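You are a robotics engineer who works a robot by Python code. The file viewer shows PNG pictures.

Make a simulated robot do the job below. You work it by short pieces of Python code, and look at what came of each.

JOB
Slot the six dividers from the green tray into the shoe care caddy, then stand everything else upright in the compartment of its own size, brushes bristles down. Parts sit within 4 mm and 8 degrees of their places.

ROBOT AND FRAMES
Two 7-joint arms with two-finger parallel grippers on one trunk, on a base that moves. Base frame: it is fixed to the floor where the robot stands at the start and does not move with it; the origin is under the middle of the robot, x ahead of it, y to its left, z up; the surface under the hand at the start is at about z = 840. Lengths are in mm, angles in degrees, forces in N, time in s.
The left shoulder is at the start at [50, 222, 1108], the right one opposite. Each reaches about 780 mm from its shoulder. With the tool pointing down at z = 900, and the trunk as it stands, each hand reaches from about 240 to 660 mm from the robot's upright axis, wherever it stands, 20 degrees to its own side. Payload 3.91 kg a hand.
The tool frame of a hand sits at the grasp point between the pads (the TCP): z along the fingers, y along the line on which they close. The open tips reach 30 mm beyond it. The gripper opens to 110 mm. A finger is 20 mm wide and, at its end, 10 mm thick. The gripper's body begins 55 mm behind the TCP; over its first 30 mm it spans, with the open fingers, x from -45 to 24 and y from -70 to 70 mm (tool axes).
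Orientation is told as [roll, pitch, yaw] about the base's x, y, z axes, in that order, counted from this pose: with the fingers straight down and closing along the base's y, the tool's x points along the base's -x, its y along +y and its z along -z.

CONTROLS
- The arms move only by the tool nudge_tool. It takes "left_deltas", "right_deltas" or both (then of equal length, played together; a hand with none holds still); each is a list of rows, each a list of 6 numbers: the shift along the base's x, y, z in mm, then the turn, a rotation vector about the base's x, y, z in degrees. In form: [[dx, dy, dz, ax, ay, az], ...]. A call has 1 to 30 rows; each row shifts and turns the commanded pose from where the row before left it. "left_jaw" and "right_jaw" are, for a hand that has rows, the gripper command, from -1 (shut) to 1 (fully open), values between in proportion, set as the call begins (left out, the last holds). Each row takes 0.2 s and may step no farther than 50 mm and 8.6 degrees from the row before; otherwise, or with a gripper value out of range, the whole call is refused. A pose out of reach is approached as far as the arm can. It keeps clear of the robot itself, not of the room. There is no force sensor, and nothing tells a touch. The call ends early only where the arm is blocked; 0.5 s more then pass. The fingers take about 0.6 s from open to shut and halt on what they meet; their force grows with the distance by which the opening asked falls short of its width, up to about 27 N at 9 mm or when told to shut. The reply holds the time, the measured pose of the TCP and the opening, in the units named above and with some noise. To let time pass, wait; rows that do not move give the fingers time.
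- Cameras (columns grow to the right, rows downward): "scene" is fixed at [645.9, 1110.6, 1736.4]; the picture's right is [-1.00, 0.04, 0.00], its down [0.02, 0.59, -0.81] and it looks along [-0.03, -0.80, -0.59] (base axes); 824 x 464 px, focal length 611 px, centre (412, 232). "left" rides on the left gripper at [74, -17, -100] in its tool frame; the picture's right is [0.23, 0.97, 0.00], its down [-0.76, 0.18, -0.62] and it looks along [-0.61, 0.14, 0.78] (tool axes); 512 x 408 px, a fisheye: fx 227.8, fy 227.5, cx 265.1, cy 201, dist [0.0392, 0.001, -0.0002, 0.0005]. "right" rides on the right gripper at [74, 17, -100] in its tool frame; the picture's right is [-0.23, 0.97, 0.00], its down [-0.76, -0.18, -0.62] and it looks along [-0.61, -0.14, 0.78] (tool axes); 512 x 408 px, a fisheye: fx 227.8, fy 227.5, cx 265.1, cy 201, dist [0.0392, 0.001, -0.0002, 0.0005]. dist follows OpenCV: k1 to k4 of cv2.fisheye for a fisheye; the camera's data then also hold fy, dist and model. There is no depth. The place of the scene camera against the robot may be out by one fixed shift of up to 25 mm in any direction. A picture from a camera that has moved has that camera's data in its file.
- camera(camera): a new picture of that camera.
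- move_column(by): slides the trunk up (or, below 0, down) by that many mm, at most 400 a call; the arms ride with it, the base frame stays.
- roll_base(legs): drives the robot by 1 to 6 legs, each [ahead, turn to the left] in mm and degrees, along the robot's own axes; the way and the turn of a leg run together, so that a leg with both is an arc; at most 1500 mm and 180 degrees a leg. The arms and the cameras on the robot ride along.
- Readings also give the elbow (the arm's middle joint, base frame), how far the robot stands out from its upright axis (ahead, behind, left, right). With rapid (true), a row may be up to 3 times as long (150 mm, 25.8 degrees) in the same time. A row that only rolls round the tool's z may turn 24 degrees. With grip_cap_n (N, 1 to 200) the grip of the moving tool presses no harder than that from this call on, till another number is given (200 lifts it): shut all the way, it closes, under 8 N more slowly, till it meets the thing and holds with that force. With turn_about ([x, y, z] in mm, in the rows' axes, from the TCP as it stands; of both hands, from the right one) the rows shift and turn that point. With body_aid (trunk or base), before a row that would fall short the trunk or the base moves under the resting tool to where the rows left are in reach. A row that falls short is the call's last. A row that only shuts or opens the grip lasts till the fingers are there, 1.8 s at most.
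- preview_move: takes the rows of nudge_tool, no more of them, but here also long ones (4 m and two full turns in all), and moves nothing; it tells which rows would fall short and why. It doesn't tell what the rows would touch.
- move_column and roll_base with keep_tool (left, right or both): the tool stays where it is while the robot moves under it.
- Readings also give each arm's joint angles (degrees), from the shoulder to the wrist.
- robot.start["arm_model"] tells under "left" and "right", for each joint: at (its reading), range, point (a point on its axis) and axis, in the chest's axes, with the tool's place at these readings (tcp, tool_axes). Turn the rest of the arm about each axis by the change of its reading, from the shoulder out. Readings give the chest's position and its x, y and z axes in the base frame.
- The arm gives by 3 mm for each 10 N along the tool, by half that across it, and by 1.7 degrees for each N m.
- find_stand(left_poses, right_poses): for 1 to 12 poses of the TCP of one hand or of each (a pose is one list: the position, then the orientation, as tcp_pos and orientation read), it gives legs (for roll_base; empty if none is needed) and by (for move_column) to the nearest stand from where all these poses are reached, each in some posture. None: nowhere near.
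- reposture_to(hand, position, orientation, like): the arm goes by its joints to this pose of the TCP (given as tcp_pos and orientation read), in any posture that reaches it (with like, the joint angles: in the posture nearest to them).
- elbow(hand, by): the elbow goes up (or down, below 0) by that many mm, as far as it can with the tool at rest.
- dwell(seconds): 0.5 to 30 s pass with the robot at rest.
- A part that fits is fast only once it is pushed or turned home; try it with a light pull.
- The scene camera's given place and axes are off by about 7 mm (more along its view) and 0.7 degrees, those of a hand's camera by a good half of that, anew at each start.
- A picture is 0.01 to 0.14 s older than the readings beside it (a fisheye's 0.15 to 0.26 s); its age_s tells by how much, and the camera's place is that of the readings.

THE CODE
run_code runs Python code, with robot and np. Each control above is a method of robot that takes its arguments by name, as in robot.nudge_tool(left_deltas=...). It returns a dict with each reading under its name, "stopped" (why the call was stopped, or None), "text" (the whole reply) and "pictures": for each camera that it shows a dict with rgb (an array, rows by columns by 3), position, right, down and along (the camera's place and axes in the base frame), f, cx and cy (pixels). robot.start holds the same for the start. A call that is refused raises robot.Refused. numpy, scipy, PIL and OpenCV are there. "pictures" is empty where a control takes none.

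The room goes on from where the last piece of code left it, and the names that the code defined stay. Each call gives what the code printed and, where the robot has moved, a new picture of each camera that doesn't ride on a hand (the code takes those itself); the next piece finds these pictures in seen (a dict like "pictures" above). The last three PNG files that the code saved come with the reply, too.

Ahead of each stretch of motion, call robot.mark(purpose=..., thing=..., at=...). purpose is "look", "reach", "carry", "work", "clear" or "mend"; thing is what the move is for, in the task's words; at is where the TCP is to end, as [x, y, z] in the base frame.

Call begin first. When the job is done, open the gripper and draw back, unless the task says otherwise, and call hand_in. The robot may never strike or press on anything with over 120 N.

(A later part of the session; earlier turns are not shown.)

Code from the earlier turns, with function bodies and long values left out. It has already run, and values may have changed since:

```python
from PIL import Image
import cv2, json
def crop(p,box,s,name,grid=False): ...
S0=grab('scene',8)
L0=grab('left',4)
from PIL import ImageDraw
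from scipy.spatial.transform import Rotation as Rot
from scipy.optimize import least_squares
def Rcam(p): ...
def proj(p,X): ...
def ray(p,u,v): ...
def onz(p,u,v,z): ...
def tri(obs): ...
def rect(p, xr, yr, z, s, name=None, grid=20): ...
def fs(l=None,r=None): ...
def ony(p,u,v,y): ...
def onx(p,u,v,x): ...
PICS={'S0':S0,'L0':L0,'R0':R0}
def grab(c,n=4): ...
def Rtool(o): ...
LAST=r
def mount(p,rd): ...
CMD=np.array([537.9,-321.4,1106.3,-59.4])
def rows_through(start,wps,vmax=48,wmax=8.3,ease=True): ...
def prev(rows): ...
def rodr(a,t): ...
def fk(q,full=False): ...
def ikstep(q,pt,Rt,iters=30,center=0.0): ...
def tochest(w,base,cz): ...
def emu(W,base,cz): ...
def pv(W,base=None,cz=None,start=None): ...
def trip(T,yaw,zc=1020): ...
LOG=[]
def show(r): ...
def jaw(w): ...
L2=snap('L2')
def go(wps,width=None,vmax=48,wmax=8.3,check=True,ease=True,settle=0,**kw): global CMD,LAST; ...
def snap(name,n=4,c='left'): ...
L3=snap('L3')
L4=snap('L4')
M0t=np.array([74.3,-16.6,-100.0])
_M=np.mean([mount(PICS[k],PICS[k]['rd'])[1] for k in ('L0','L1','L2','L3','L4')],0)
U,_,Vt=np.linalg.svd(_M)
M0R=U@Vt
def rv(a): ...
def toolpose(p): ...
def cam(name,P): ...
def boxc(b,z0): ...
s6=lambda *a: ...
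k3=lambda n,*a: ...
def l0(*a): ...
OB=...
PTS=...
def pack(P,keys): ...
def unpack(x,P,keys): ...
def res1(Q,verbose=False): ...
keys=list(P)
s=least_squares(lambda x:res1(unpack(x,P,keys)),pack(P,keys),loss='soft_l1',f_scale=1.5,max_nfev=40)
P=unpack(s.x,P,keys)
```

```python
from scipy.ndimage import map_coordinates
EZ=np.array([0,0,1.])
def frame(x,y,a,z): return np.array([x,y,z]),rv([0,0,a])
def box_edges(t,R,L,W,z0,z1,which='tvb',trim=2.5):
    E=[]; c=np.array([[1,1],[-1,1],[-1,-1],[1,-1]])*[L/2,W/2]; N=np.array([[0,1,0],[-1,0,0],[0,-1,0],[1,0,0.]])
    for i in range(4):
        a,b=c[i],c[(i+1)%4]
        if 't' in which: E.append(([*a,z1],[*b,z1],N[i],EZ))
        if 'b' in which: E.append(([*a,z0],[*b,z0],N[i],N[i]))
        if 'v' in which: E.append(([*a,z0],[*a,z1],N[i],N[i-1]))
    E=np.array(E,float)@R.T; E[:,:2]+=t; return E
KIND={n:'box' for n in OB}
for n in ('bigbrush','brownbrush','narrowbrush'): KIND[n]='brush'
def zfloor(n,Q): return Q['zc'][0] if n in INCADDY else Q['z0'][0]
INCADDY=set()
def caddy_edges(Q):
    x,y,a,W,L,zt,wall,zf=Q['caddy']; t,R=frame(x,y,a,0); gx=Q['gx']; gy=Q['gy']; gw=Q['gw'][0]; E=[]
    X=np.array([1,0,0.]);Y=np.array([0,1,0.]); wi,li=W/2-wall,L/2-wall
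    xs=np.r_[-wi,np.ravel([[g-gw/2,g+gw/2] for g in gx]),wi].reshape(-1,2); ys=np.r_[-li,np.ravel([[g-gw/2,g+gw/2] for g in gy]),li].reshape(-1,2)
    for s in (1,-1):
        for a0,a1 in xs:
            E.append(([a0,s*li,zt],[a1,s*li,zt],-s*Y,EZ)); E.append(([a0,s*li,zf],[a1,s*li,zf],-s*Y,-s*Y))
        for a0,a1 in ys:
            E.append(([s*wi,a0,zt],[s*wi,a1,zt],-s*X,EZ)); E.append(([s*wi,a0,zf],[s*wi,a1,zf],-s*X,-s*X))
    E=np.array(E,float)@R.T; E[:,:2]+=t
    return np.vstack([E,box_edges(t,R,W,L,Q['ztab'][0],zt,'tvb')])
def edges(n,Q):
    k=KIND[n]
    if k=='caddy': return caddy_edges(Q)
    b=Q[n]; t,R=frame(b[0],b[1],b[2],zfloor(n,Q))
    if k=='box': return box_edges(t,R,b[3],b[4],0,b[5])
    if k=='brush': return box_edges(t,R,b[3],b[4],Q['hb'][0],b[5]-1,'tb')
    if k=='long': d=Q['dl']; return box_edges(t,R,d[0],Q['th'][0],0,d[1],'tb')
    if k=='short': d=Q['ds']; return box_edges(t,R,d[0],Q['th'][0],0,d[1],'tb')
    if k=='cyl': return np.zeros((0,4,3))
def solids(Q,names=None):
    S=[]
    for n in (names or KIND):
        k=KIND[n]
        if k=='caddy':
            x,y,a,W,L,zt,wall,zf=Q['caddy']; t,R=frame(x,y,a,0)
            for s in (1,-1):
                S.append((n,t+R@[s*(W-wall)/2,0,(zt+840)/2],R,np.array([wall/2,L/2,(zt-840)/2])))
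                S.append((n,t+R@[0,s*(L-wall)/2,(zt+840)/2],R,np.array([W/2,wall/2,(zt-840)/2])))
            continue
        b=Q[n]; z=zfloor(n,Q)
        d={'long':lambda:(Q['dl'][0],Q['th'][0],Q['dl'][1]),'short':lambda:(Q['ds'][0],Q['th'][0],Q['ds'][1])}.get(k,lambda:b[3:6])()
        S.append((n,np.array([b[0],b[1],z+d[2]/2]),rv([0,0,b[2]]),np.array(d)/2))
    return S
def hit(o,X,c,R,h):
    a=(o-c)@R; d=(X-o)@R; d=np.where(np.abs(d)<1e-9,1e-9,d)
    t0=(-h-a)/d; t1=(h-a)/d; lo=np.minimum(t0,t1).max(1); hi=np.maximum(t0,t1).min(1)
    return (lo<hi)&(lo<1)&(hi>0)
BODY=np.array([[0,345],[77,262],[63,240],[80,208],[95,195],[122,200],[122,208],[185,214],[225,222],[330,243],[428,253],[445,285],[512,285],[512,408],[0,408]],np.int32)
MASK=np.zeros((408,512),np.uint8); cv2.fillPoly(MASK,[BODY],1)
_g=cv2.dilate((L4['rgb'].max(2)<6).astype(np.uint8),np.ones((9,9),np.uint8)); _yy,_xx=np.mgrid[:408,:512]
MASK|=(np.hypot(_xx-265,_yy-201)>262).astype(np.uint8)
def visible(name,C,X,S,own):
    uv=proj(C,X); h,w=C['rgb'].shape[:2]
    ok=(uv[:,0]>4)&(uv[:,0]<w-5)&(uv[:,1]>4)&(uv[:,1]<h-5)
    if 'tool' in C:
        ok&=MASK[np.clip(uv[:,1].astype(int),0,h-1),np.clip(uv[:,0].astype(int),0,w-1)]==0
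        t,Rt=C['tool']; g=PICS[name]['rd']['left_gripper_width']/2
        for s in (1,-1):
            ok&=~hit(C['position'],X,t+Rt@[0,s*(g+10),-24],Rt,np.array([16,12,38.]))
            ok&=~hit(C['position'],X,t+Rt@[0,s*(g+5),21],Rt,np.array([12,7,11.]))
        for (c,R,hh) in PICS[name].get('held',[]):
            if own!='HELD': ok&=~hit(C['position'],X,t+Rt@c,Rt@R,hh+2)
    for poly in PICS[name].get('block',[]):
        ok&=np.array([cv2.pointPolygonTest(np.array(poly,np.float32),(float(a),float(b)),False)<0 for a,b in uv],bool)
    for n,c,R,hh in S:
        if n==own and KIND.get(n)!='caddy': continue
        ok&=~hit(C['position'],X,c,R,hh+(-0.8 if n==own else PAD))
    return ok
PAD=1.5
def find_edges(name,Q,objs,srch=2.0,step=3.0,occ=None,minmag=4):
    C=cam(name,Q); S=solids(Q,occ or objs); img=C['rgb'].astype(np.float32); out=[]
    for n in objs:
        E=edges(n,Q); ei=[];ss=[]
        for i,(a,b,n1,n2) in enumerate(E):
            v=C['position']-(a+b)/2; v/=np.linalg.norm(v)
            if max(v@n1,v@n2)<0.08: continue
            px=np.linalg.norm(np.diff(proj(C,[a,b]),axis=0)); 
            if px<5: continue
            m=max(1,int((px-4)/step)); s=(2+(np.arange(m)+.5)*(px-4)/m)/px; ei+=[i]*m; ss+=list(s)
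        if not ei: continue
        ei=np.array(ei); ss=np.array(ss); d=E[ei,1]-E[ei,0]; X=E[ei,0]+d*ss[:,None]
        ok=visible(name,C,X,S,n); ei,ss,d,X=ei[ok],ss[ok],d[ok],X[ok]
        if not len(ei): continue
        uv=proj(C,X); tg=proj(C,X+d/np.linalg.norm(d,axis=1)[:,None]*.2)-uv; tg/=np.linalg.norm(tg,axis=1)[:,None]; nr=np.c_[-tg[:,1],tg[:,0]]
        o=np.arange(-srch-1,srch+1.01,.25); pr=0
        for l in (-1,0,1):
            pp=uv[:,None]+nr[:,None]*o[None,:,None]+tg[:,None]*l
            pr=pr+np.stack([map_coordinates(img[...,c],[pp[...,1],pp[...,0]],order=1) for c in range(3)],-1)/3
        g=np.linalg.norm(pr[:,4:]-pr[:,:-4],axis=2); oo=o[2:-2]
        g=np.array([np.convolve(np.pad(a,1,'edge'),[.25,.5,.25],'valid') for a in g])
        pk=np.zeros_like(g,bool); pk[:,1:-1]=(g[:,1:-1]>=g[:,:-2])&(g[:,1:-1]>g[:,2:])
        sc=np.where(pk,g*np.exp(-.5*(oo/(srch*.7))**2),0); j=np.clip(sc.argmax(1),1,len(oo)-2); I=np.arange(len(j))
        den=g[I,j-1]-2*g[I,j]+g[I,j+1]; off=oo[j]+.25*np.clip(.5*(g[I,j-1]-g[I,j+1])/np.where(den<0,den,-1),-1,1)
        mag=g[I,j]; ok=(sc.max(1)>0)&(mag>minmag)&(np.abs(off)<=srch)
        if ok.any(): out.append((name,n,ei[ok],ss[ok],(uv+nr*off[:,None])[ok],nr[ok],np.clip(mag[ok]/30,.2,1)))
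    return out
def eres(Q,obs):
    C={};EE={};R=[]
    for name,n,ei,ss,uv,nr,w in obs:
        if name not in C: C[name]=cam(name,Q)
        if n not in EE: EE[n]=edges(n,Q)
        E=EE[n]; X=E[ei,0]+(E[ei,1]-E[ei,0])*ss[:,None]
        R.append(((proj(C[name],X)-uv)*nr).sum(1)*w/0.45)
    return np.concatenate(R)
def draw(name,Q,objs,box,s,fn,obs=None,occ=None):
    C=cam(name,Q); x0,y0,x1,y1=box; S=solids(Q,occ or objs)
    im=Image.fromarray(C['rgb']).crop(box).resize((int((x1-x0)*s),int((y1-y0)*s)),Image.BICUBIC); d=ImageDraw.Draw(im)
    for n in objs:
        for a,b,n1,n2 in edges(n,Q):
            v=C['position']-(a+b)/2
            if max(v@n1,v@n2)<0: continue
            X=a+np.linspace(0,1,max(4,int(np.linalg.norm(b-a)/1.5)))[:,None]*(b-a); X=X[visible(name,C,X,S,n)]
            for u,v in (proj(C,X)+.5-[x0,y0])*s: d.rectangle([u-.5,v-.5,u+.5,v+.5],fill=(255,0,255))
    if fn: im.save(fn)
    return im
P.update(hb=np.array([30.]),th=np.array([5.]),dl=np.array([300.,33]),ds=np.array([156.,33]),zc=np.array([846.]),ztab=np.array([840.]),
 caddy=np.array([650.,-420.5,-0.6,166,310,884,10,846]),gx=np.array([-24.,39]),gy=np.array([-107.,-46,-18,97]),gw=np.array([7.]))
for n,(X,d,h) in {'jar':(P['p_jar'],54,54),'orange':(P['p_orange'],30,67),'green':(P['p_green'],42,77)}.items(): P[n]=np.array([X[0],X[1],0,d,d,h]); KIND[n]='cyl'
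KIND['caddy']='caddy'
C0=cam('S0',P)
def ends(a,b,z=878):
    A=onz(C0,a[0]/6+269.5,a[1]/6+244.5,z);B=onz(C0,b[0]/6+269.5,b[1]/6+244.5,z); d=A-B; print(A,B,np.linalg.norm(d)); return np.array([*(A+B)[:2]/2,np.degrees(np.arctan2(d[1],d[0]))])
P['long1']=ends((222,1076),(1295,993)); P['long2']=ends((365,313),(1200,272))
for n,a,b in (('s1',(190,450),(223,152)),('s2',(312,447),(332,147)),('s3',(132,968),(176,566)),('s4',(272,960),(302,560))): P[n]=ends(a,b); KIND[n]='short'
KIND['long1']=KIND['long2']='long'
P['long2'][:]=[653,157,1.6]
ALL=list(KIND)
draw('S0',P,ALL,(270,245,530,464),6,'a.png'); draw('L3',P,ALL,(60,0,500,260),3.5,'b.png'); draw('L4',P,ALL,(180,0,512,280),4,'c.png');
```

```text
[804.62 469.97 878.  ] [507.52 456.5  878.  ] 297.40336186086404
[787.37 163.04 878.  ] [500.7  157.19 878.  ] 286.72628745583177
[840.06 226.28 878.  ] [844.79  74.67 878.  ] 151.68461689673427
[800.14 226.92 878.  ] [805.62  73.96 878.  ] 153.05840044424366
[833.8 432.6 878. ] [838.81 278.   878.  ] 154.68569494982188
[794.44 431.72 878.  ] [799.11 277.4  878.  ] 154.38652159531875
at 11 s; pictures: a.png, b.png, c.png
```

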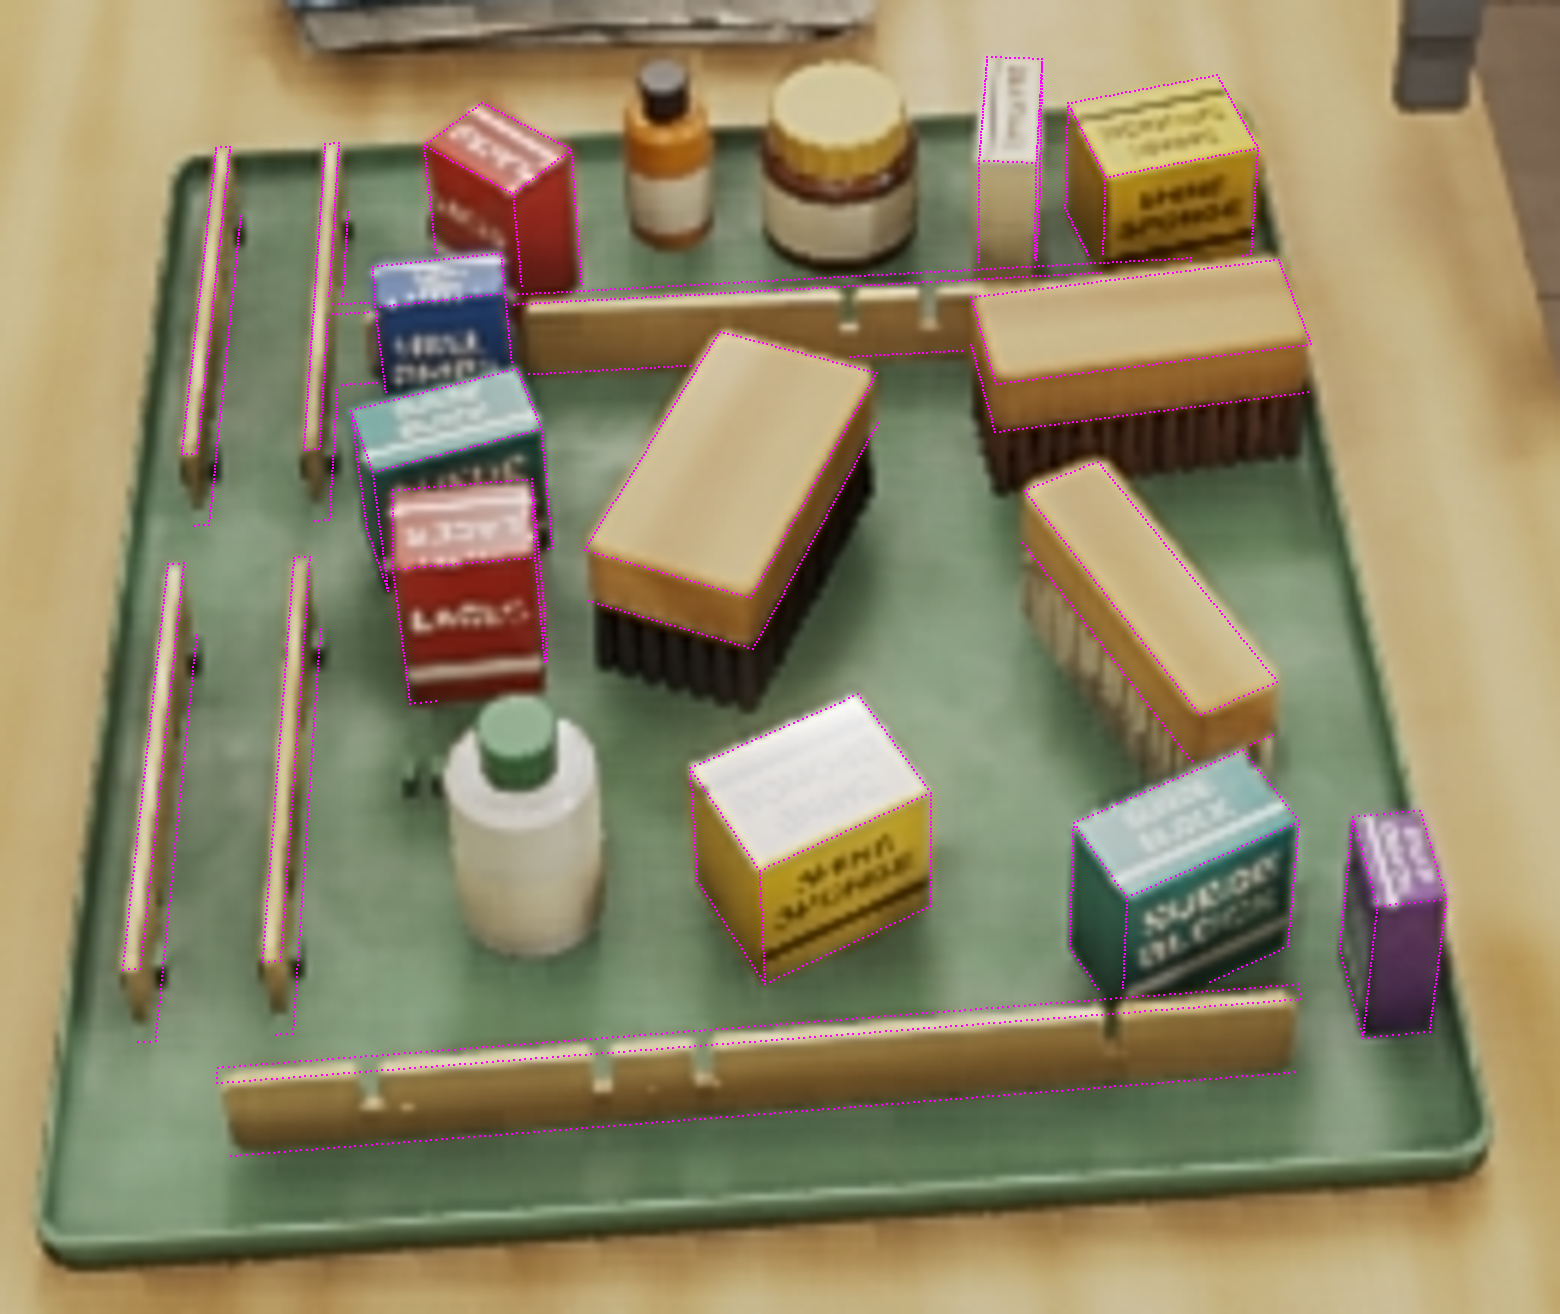

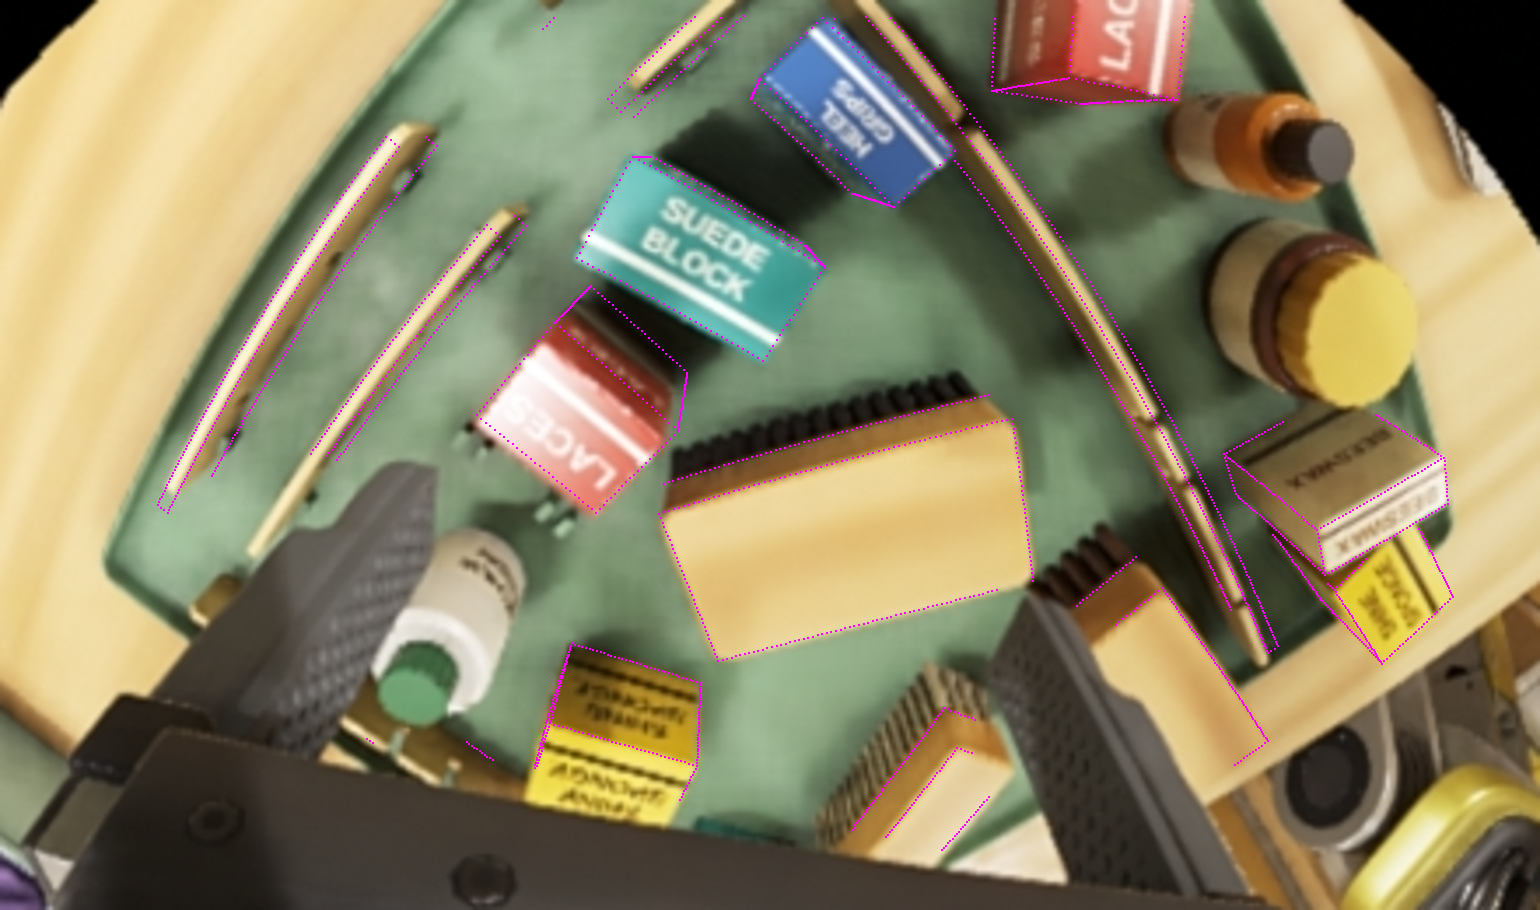

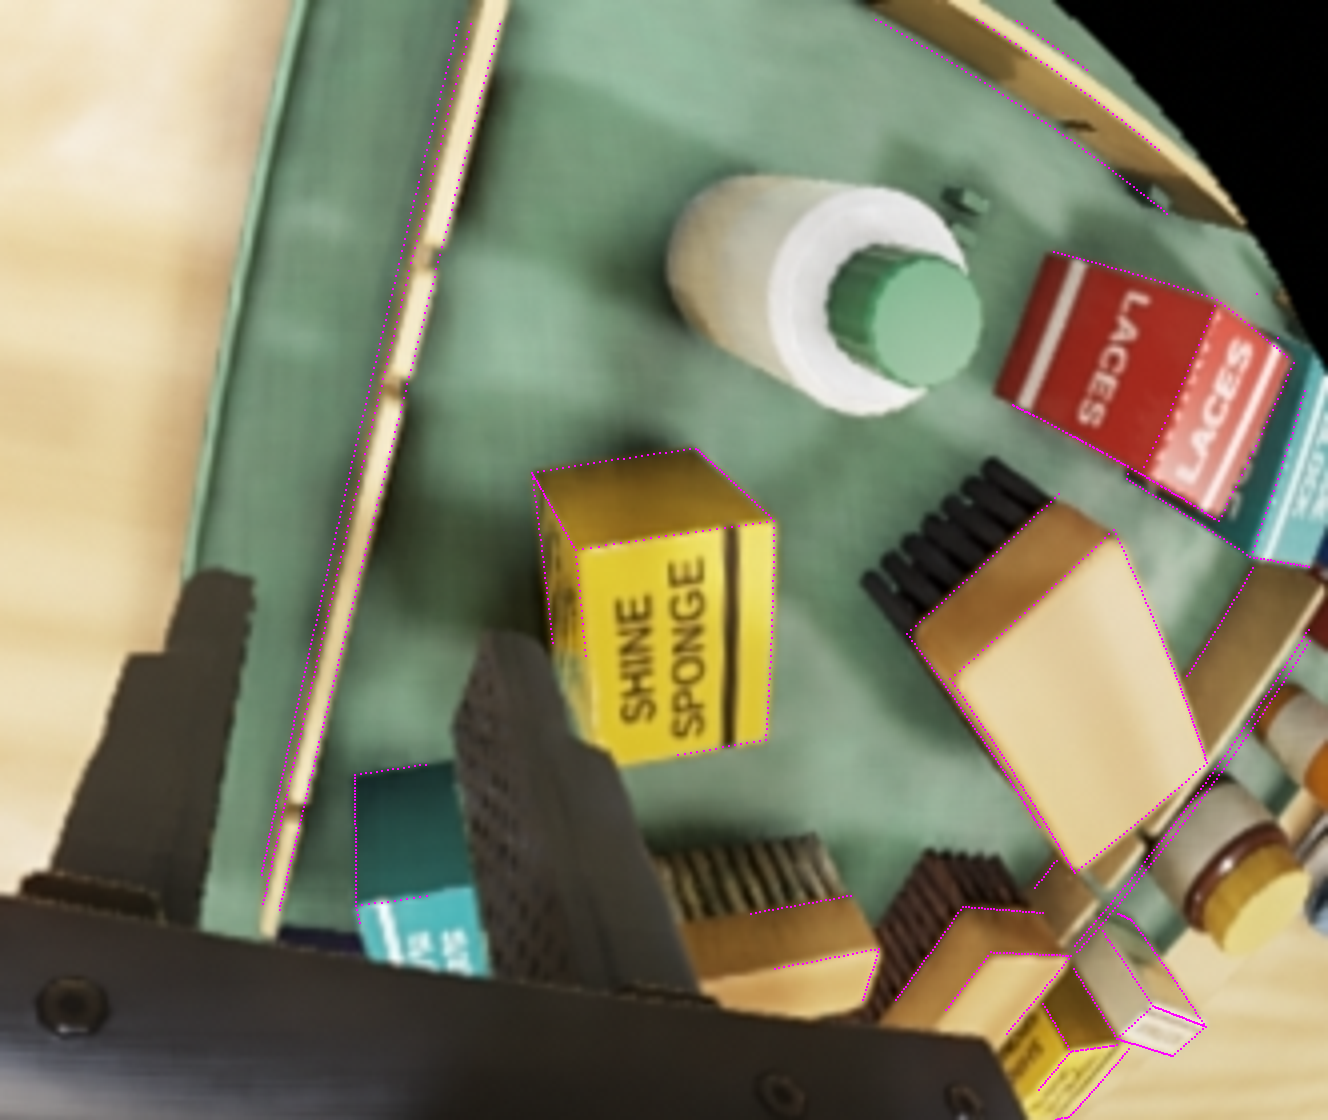

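```python
def priors(Q):
    R=[Q['mount']/[2.5,2.5,2.5,.3,.3,.3],Q['scene']/[15,15,15,.5,.5,.5]]
    for k in Q:
        if k.startswith('v_'): R.append(Q[k]/np.array([.4,.4,.4,.04,.04,.04])/(3 if k=='v_L2' else 1))
    return np.concatenate(R)
def ptres(Q):
    R=[]
    for n in ('jar','orange','green'):
        X=[Q[n][0],Q[n][1],Q['z0'][0]+Q[n][5]]
        R+=[(proj(cam(k,Q),X)-[u,v])/.5 for k,u,v in PTS[n]]
    return np.concatenate(R)
def fit(P,keys,views,objs,srchs=(2.5,1.5,1.2),extra=None,reg=0.1,occ=None,infl=2.0,nfev=8):
    for sr in srchs:
        obs=sum([find_edges(v,P,objs,sr,occ=occ) for v in views],[]); x0=pack(P,keys)
        def f(x):
            Q=unpack(x,P,keys); e=eres(Q,obs); e=np.sign(e)*np.sqrt(np.log1p(e**2))
            return np.concatenate([e/infl,priors(Q),(x-x0)*reg]+([extra(Q)] if extra else []))
        s=least_squares(f,x0,max_nfev=nfev,diff_step=None,x_scale='jac'); P=unpack(s.x,P,keys)
        e=eres(P,obs); print('srch',sr,'n',len(e),'med',np.median(np.abs(e))*.45)
    sd=np.sqrt(np.diag(np.linalg.inv(s.jac.T@s.jac))); 
    return P,unpack(sd,P,keys),obs
P['long2'][:]=[645,159.5,1.3]; P['laces2'][:]=[745.2,293,3.6,42.5,30,62]; P['dl'][:]=[298,32]; P['ds'][:]=[156,32]
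V=['S0','L0','L1','L2','L3','L4']
keys=[k for k in P if not k.startswith('p_') and k not in('zc',)]
import time; t0=time.time()
P,SD,obs=fit(P,keys,V,ALL,extra=ptres)
print(time.time()-t0)
for k in keys: print(k,P[k],'+-',SD[k])
draw('L1',P,ALL,(175,70,385,250),6,'a.png'); draw('L3',P,ALL,(60,0,500,260),3.5,'b.png'); draw('L2',P,ALL,(180,60,490,290),4.5,'c.png');
```

```text
srch 2.5 n 4013 med 0.15178732691271163
srch 1.5 n 4001 med 0.13955629368150604
srch 1.2 n 3970 med 0.13754053066259445
51.94233250617981
mount [-4.03 -2.35 -0.15  0.02 -0.06 -0.22] +- [0.63 0.47 2.12 0.05 0.07 0.08]
scene [ -4.86 -11.62  -7.15   0.14  -0.8    0.21] +- [2.3  1.61 3.03 0.07 0.11 0.08]
z0 [844.62] +- [2.25]
v_L0 [ 0.2  -0.06  0.09 -0.01 -0.01  0.01] +- [0.37 0.37 0.32 0.04 0.04 0.04]
v_L1 [-0.06  0.01 -0.05  0.    0.01 -0.  ] +- [0.39 0.4  0.39 0.04 0.04 0.04]
v_L2 [ 1.04 -0.08 -1.32 -0.03 -0.03 -0.01] +- [0.53 0.62 0.46 0.1  0.09 0.08]
v_L3 [-0.37 -0.25  0.14 -0.01  0.01  0.01] +- [0.3  0.31 0.29 0.04 0.04 0.03]
v_L4 [ 0.12  0.31 -0.03 -0.01 -0.01 -0.01] +- [0.33 0.33 0.31 0.04 0.04 0.04]
sponge2 [640.91 390.29  27.46  56.45  42.85  51.9 ] +- [0.4  0.37 0.44 0.39 0.32 0.43]
suede2 [534.1  414.52  25.94  56.58  30.18  55.53] +- [0.45 0.47 0.85 0.73 0.63 0.55]
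purple [476.34 433.64 -87.38  31.23  20.41  60.57] +- [0.51 0.78 1.57 1.37 0.63 1.06]
laces2 [745.2  294.35   5.31  42.45  30.89  63.86] +- [0.48 0.43 0.65 0.29 0.38 0.45]
suede1 [754.23 239.55  17.72  55.86  30.43  55.59] +- [0.47 0.46 0.51 0.39 0.29 0.45]
heel [758.08 186.43   5.16  42.46  20.46  68.38] +- [0.48 0.56 0.69 0.43 0.32 1.04]
laces1 [742.26 112.6  -44.1   42.38  30.07  63.85] +- [0.45 0.63 0.75 0.42 0.36 0.5 ]
wax [563.15 103.57  83.52  56.36  21.06  65.21] +- [0.43 0.56 0.51 0.5  0.35 0.47]
sponge1 [507.97  99.13  14.11  56.35  42.74  51.24] +- [0.44 0.53 0.59 0.47 0.42 0.44]
bigbrush [661.55 260.21  66.45 106.5   56.71  55.54] +- [0.33 0.36 0.21 0.39 0.26 0.37]
brownbrush [526.47 200.96   7.29 106.61  43.36  55.52] +- [0.36 0.39 0.32 0.52 0.36 0.38]
narrowbrush [535.24 320.24 -64.36 106.6   30.26  55.69] +- [0.36 0.45 0.36 0.81 0.34 0.42]
hb [31.45] +- [0.36]
th [4.48] +- [0.08]
dl [298.35  29.66] +- [10.   0.3]
ds [156.2  29.4] +- [10.    0.43]
ztab [842.9] +- [2.28]
caddy [ 649.66 -419.71   -0.13  167.68  308.64  886.08    9.71  852.61] +- [0.83 0.81 0.11 0.53 0.99 2.21 0.25 2.29]
gx [-24.16  38.84] +- [10. 10.]
gy [-106.86  -45.61  -17.32   97.82] +- [10. 10. 10. 10.]
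gw [6.86] +- [10.]
jar [623.73  85.81  -0.    54.    54.    54.22] +- [ 0.52  0.71 10.   10.   10.    0.61]
orange [684.56  83.78  -0.    30.    30.    67.07] +- [ 0.51  0.73 10.   10.   10.    0.68]
green [724.09 388.76   0.    42.    42.    76.9 ] +- [ 0.56  0.54 10.   10.   10.    0.66]
long1 [656.95 462.97   2.57] +- [9.99 0.62 0.1 ]
long2 [647.26 158.31   0.54] +- [10.    0.46  0.1 ]
s1 [844.07 150.88  91.75] +- [ 0.68 10.    0.34]
s2 [804.33 150.67  91.74] +- [0.6  9.99 0.21]
s3 [838.1  355.52  91.62] +- [ 0.73 10.    0.16]
s4 [798.49 352.58  91.62] +- [0.65 9.99 0.19]
at 11 s; pictures: a.png, b.png, c.png
```

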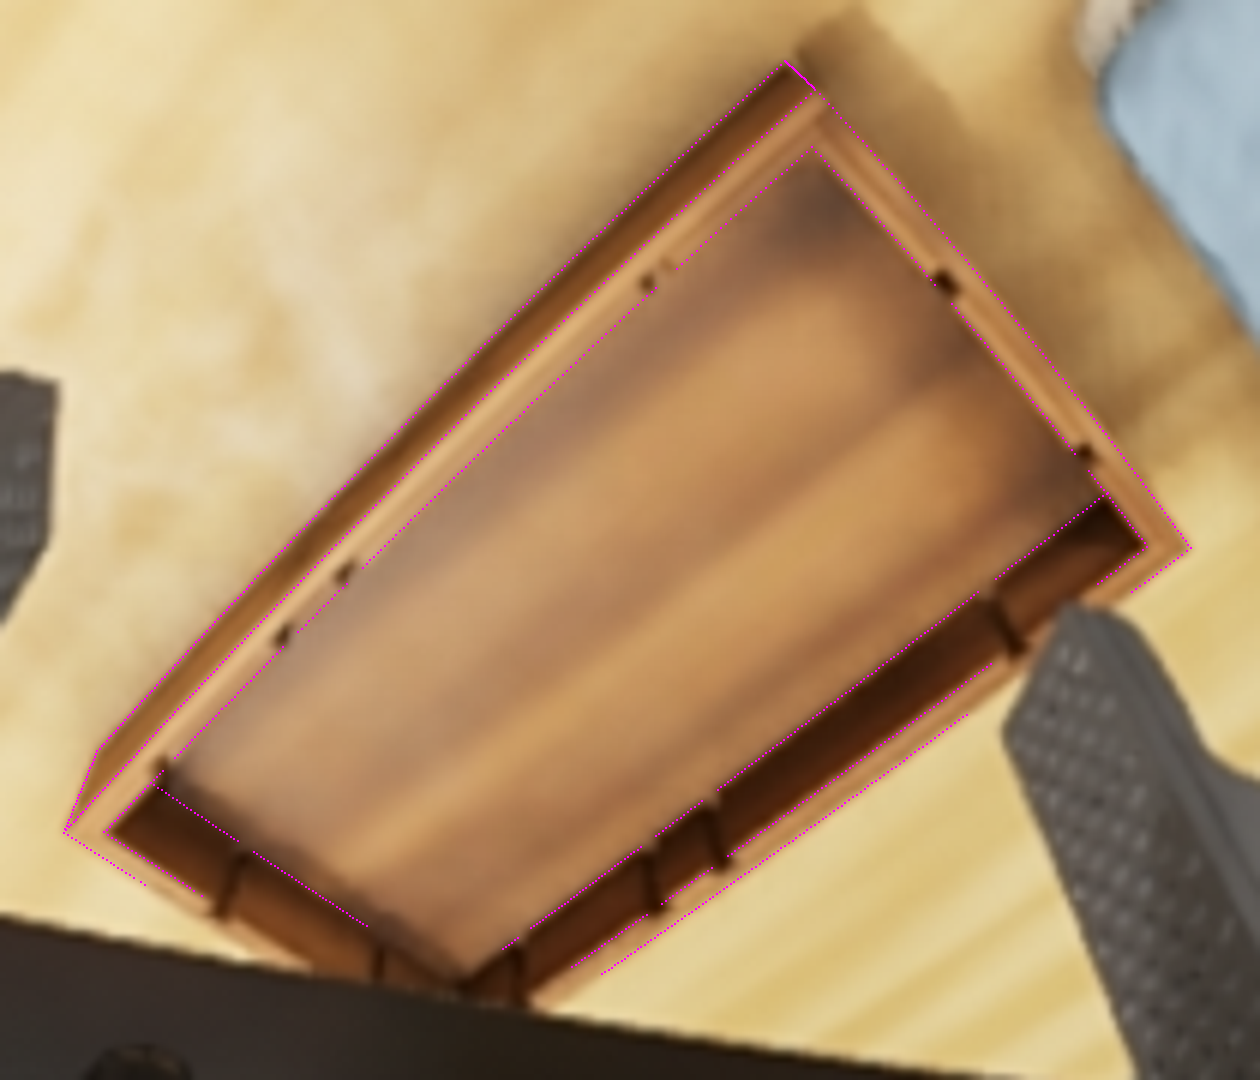

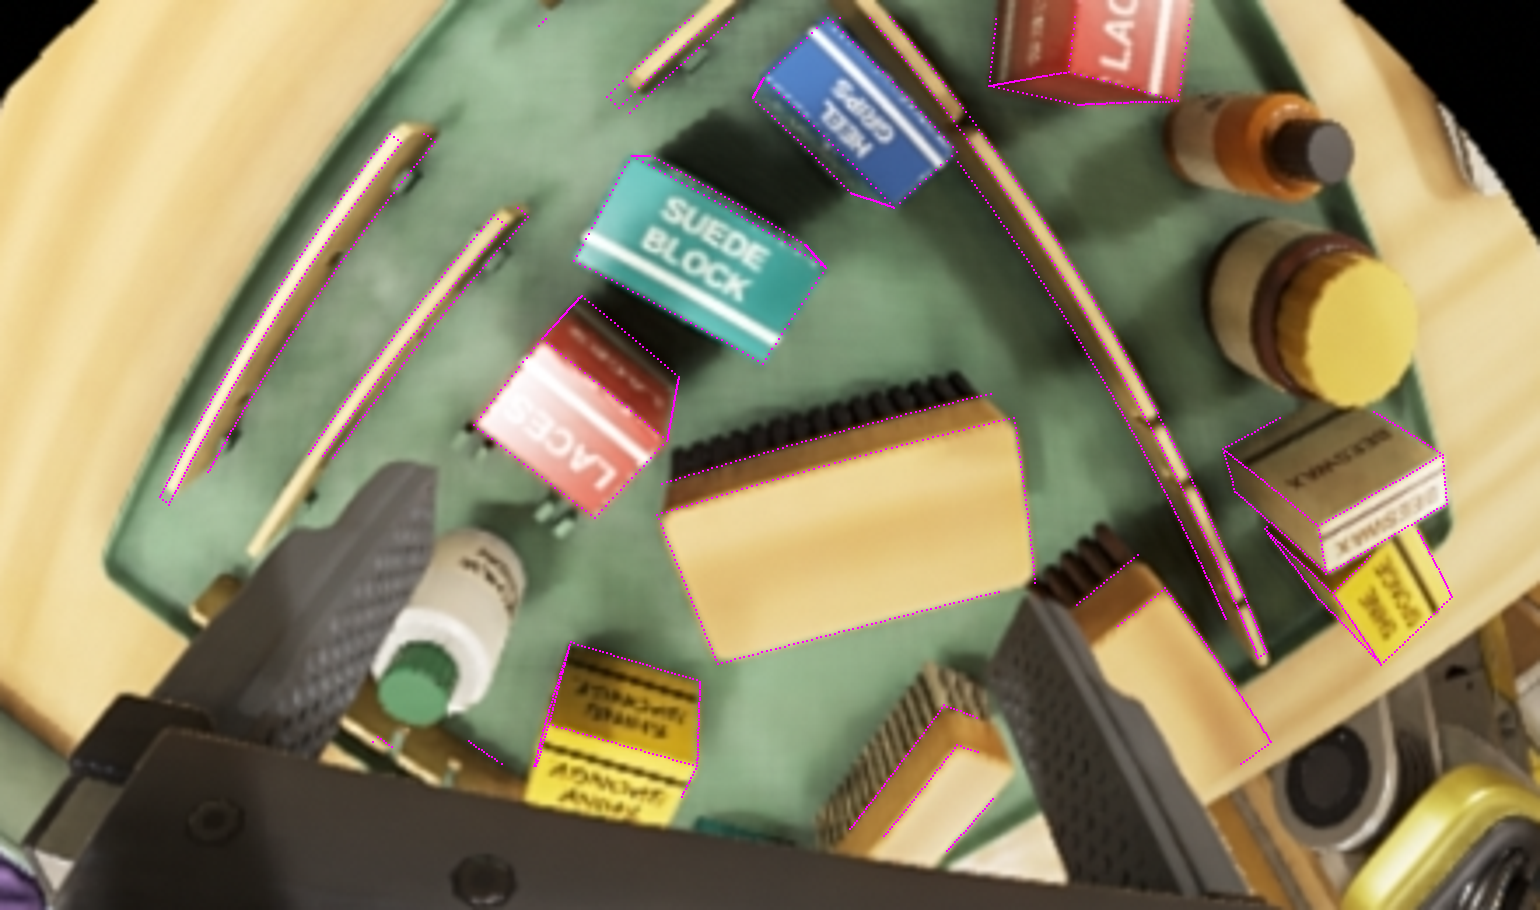

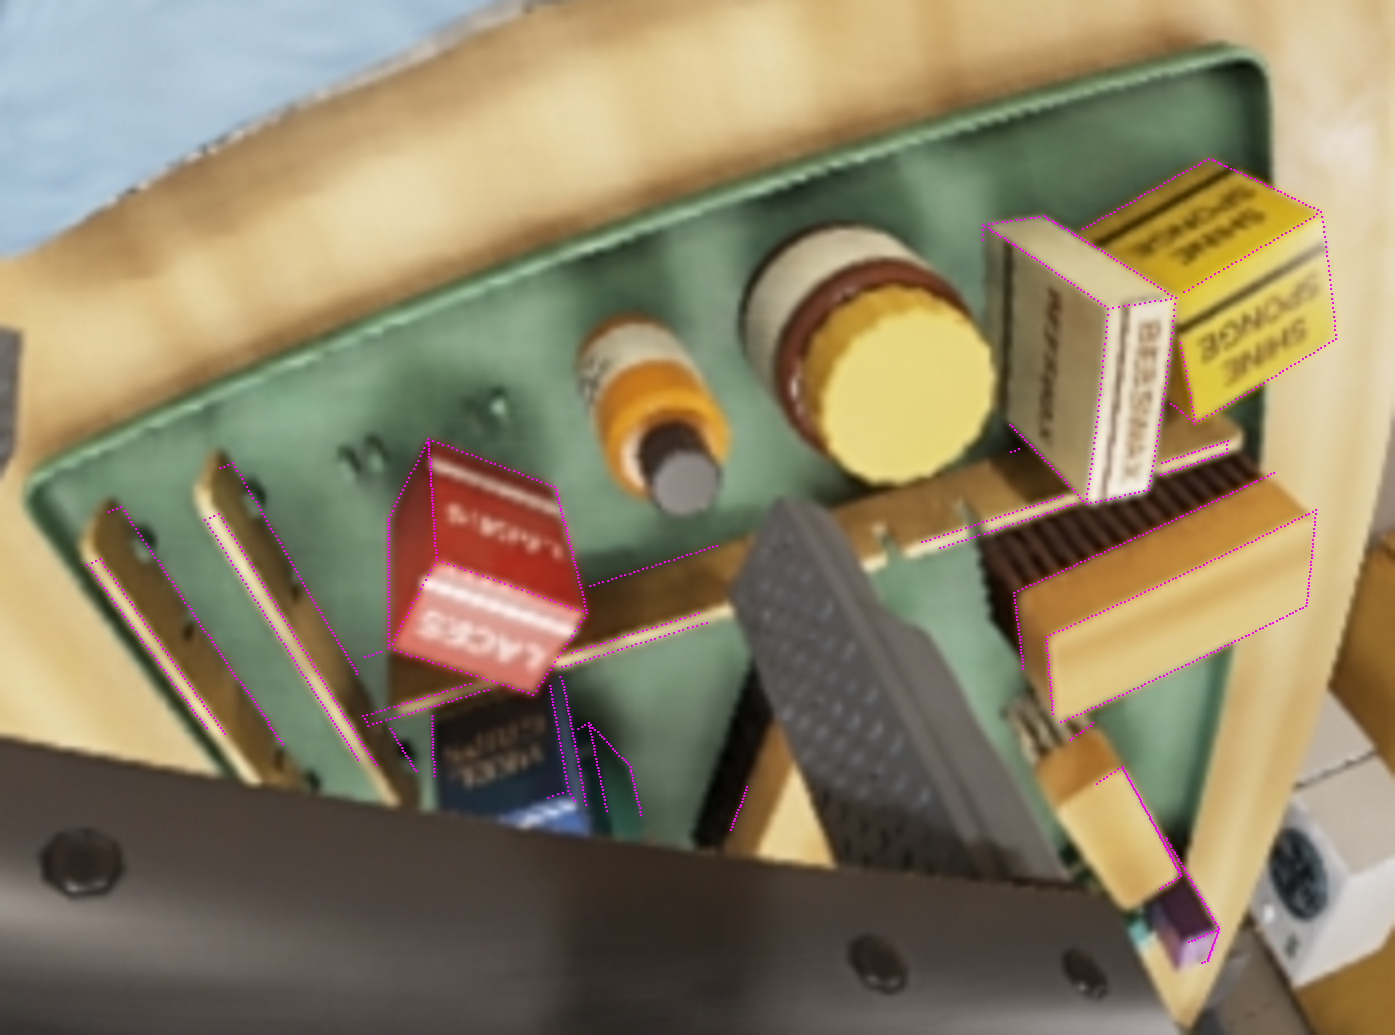

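```python
def fingerdraw(name,box,s):
    C=cam(name,P); t,Rt=C['tool']; g=PICS[name]['rd']['left_gripper_width']/2; x0,y0,x1,y1=box
    im=Image.fromarray(C['rgb']).crop(box).resize((int((x1-x0)*s),int((y1-y0)*s)),Image.BICUBIC); d=ImageDraw.Draw(im)
    for sg in (1,-1):
        pts=np.array([[10,g,-30],[10,g,30],[-10,g,30],[-10,g,-30],[-10,g,30],[10,g,30],[10,g+10,30],[10,g+10,10]])*[1,sg,1]
        for a,b in zip(pts[:-1],pts[1:]):
            X=t+(a+np.linspace(0,1,25)[:,None]*(b-a))@Rt.T
            for u,v in (proj(C,X)+.5-[x0,y0])*s: d.rectangle([u-.5,v-.5,u+.5,v+.5],fill=(255,0,255))
    return im
a=fingerdraw('L1',(120,120,200,220),8); b=fingerdraw('L1',(330,160,410,260),8)
im=Image.new('RGB',(1280,800)); im.paste(a,(0,0)); im.paste(b,(640,0)); im.save('a.png')
fingerdraw('L4',(190,130,350,250),8).save('b.png')
def strip(C,o,ex,ey,xr,yr,s):
    xs=np.arange(xr[0],xr[1],1/s); ys=np.arange(yr[1],yr[0],-1/s)
    X=o+xs[None,:,None]*ex+ys[:,None,None]*ey; uv=proj(C,X).astype(np.float32)
    im=Image.fromarray(cv2.remap(C['rgb'],uv[...,0],uv[...,1],cv2.INTER_CUBIC)); d=ImageDraw.Draw(im)
    for x in range(int(np.ceil(xr[0]/10))*10,int(xr[1]),10):
        c=(x-xr[0])*s; d.line([(c,0),(c,6)],fill=(255,0,255)); d.text((c-8,6),str(x),fill=(255,0,255))
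    for y in range(int(np.ceil(yr[0]/10))*10,int(yr[1]),10):
        r_=(yr[1]-y)*s; d.line([(0,r_),(6,r_)],fill=(255,0,255)); d.text((8,r_-5),str(y),fill=(255,0,255))
    return im
def vstack(ims,fn):
    im=Image.new('RGB',(max(i.width for i in ims),sum(i.height+4 for i in ims))); y=0
    for i in ims: im.paste(i,(0,y)); y+=i.height+4
    im.save(fn)
def divstrip(n,v,mode,s=5,xr=(-165,165)):
    b=P[n]; t,R=frame(b[0],b[1],b[2],P['z0'][0]); C=cam(v,P)
    if mode=='top': return strip(C,t+[0,0,P['dl'][1]],R[:,0],R[:,1],xr,(-12,12),s)
    sg=np.sign((C['position']-t)@R[:,1]); return strip(C,t+R[:,1]*sg*2.3,R[:,0],EZ,xr,(-6,38),s)
vstack([divstrip('long1','L4','top'),divstrip('long1','S0','side'),divstrip('long1','L0','side'),divstrip('long2','L3','top'),divstrip('long2','L0','top'),divstrip('long2','L2','side'),divstrip('long2','S0','side')],'c.png')
```

```text
at 11 s; pictures: a.png, b.png, c.png
```

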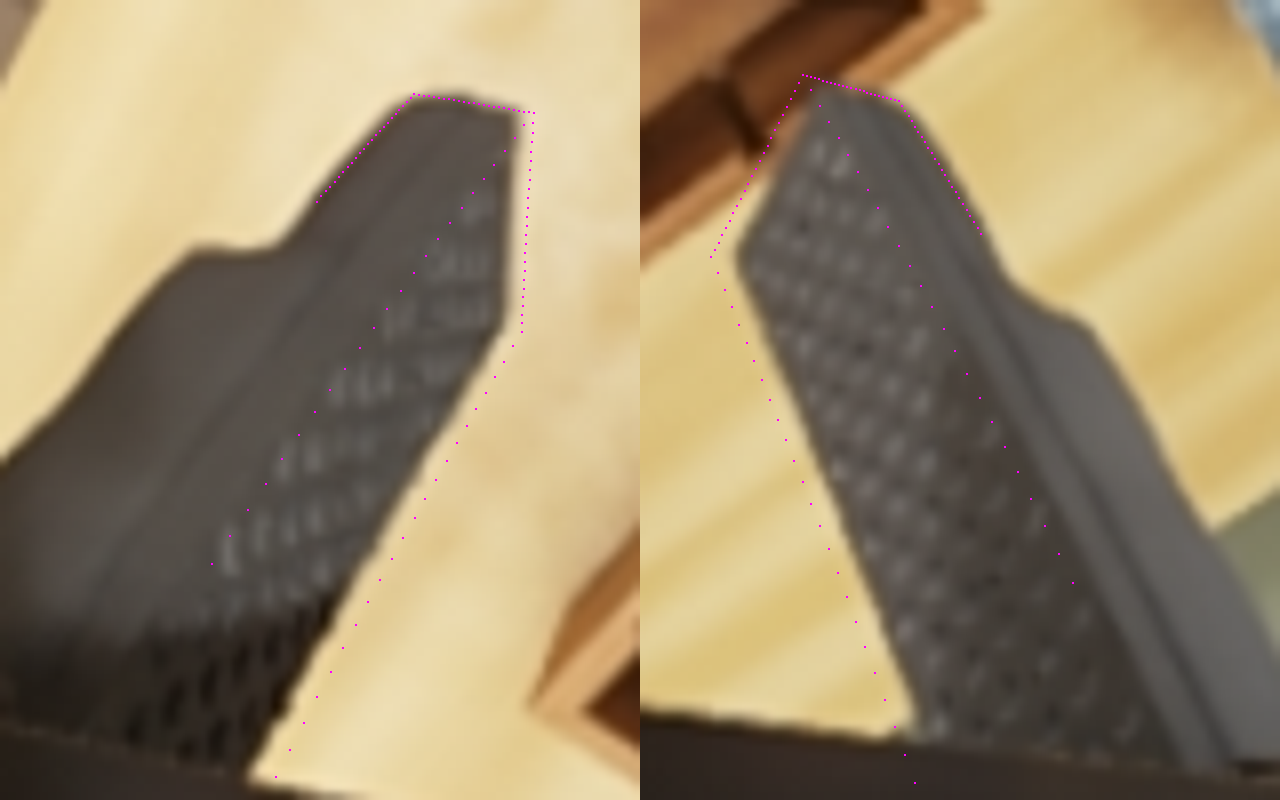

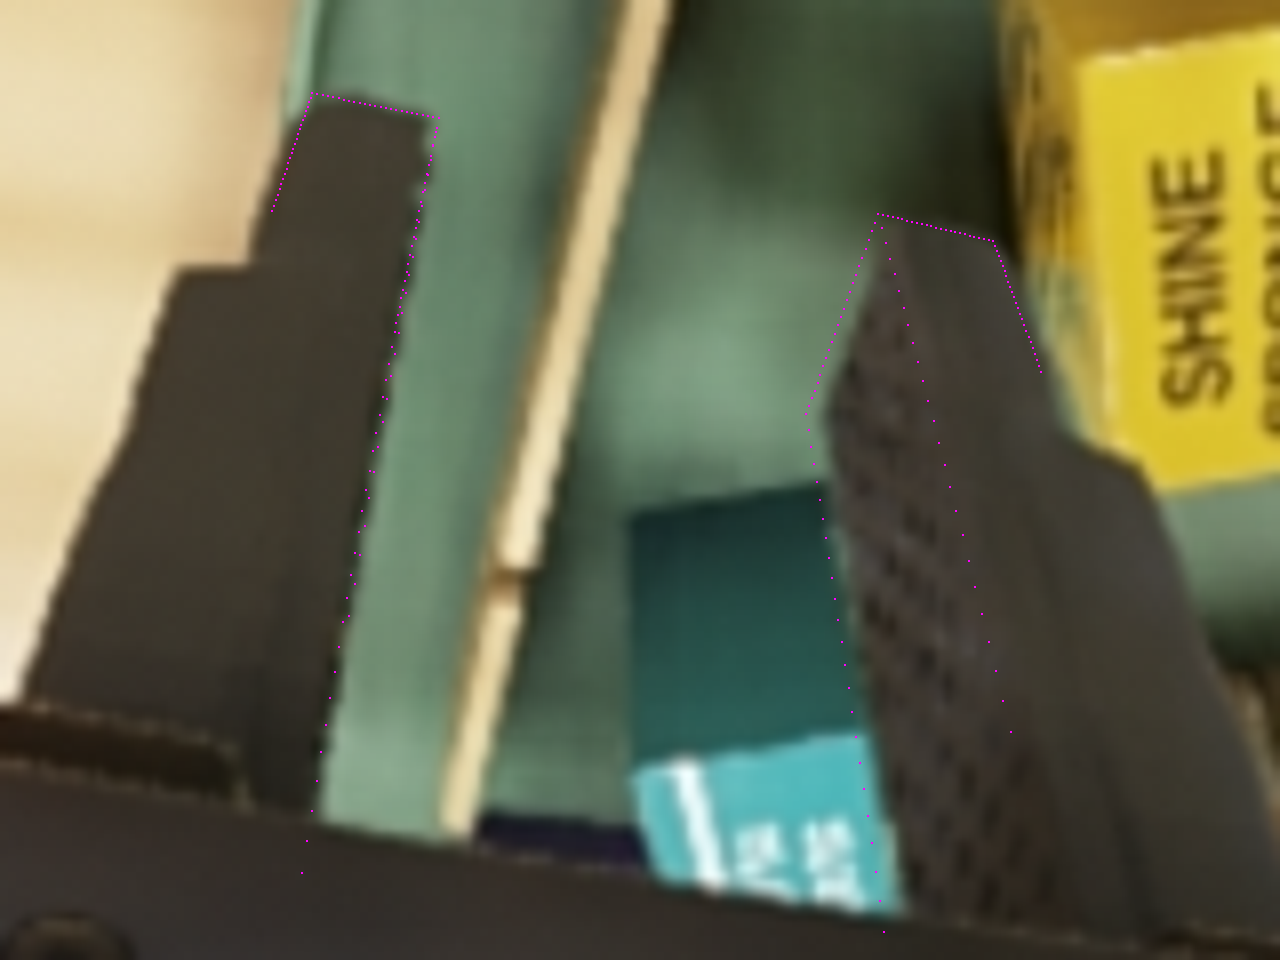

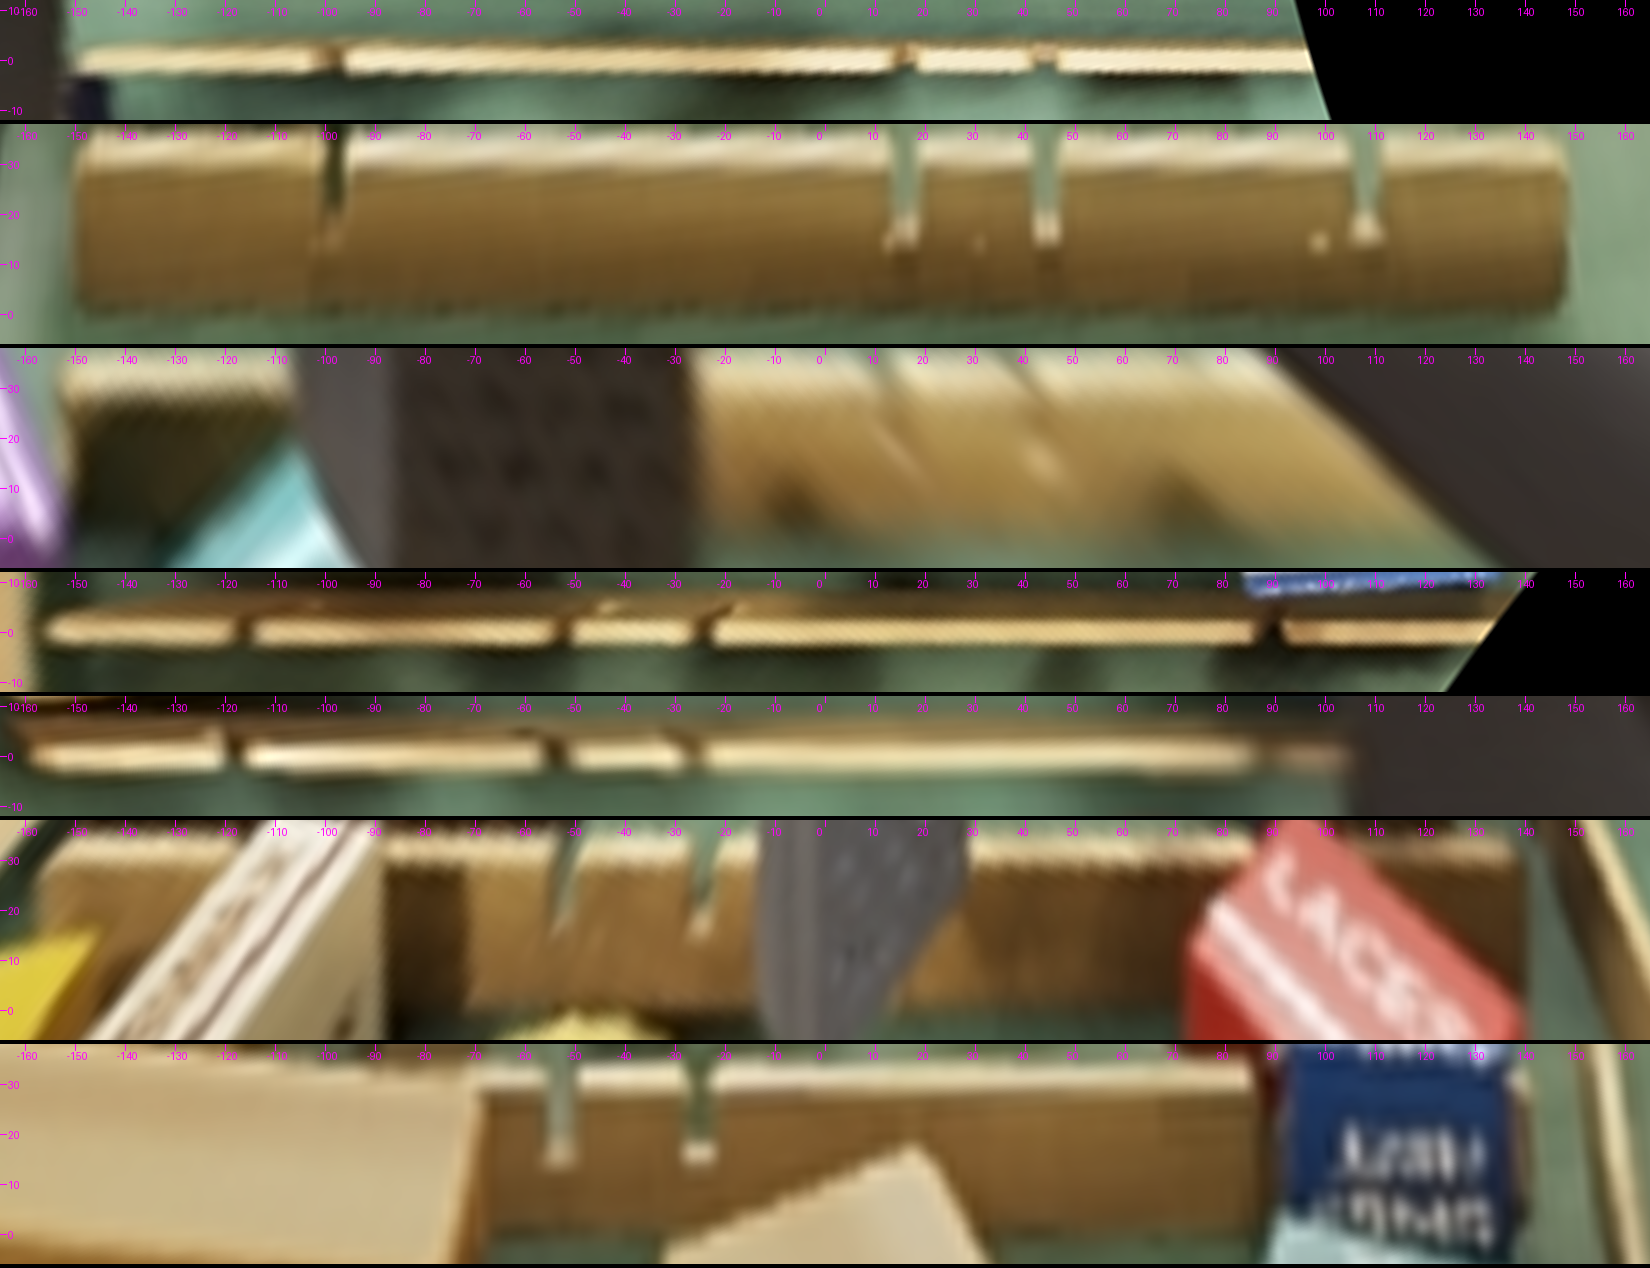

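```python
P['long1'][:2]+=-0.7*np.array([1,0.045]); P['long2'][0]-=8.2; P['gy'][:]=[-108.5,-45,-16.7,97.8]
def grip(width,**kw):
    global LAST
    r=robot.nudge_tool(left_deltas=[[0]*6],left_jaw=jaw(width),**kw); LAST=r; LOG.append((CMD.copy(),r)); show(r); return r
go([[648,463,925,182.7],[648,463,885,182.7]],width=26,vmax=30)
robot.mark(purpose='reach',thing='long divider',at=[648,463,885])
grip(0)
L5=snap('L5'); S5=snap('S5',c='scene')
crop(L5,(120,0,400,260),4,'a.png',20); crop(S5,(290,340,510,464),6,'b.png',20)
```

```text
4 rows; cmd [648.  463.  885.  182.7]
t 12.5 tcp [648.5, 462.0, 883.4] ori [-0.2, -0.1, -177.2] w 25.3 q [92.4, 132.3, -96.8, 41.8, -87.5, 85.4, -28.2] elb [414.0, 296.0, 1094.2] cz 1106.1 stop None
t 13.1 tcp [648.5, 463.7, 884.8] ori [-0.2, -0.1, -177.2] w 3.3 q [92.3, 132.3, -96.8, 41.9, -87.4, 85.4, -28.2] elb [414.3, 294.8, 1095.3] cz 1106.1 stop None
at 13 s; pictures: scene, a.png, b.png
```

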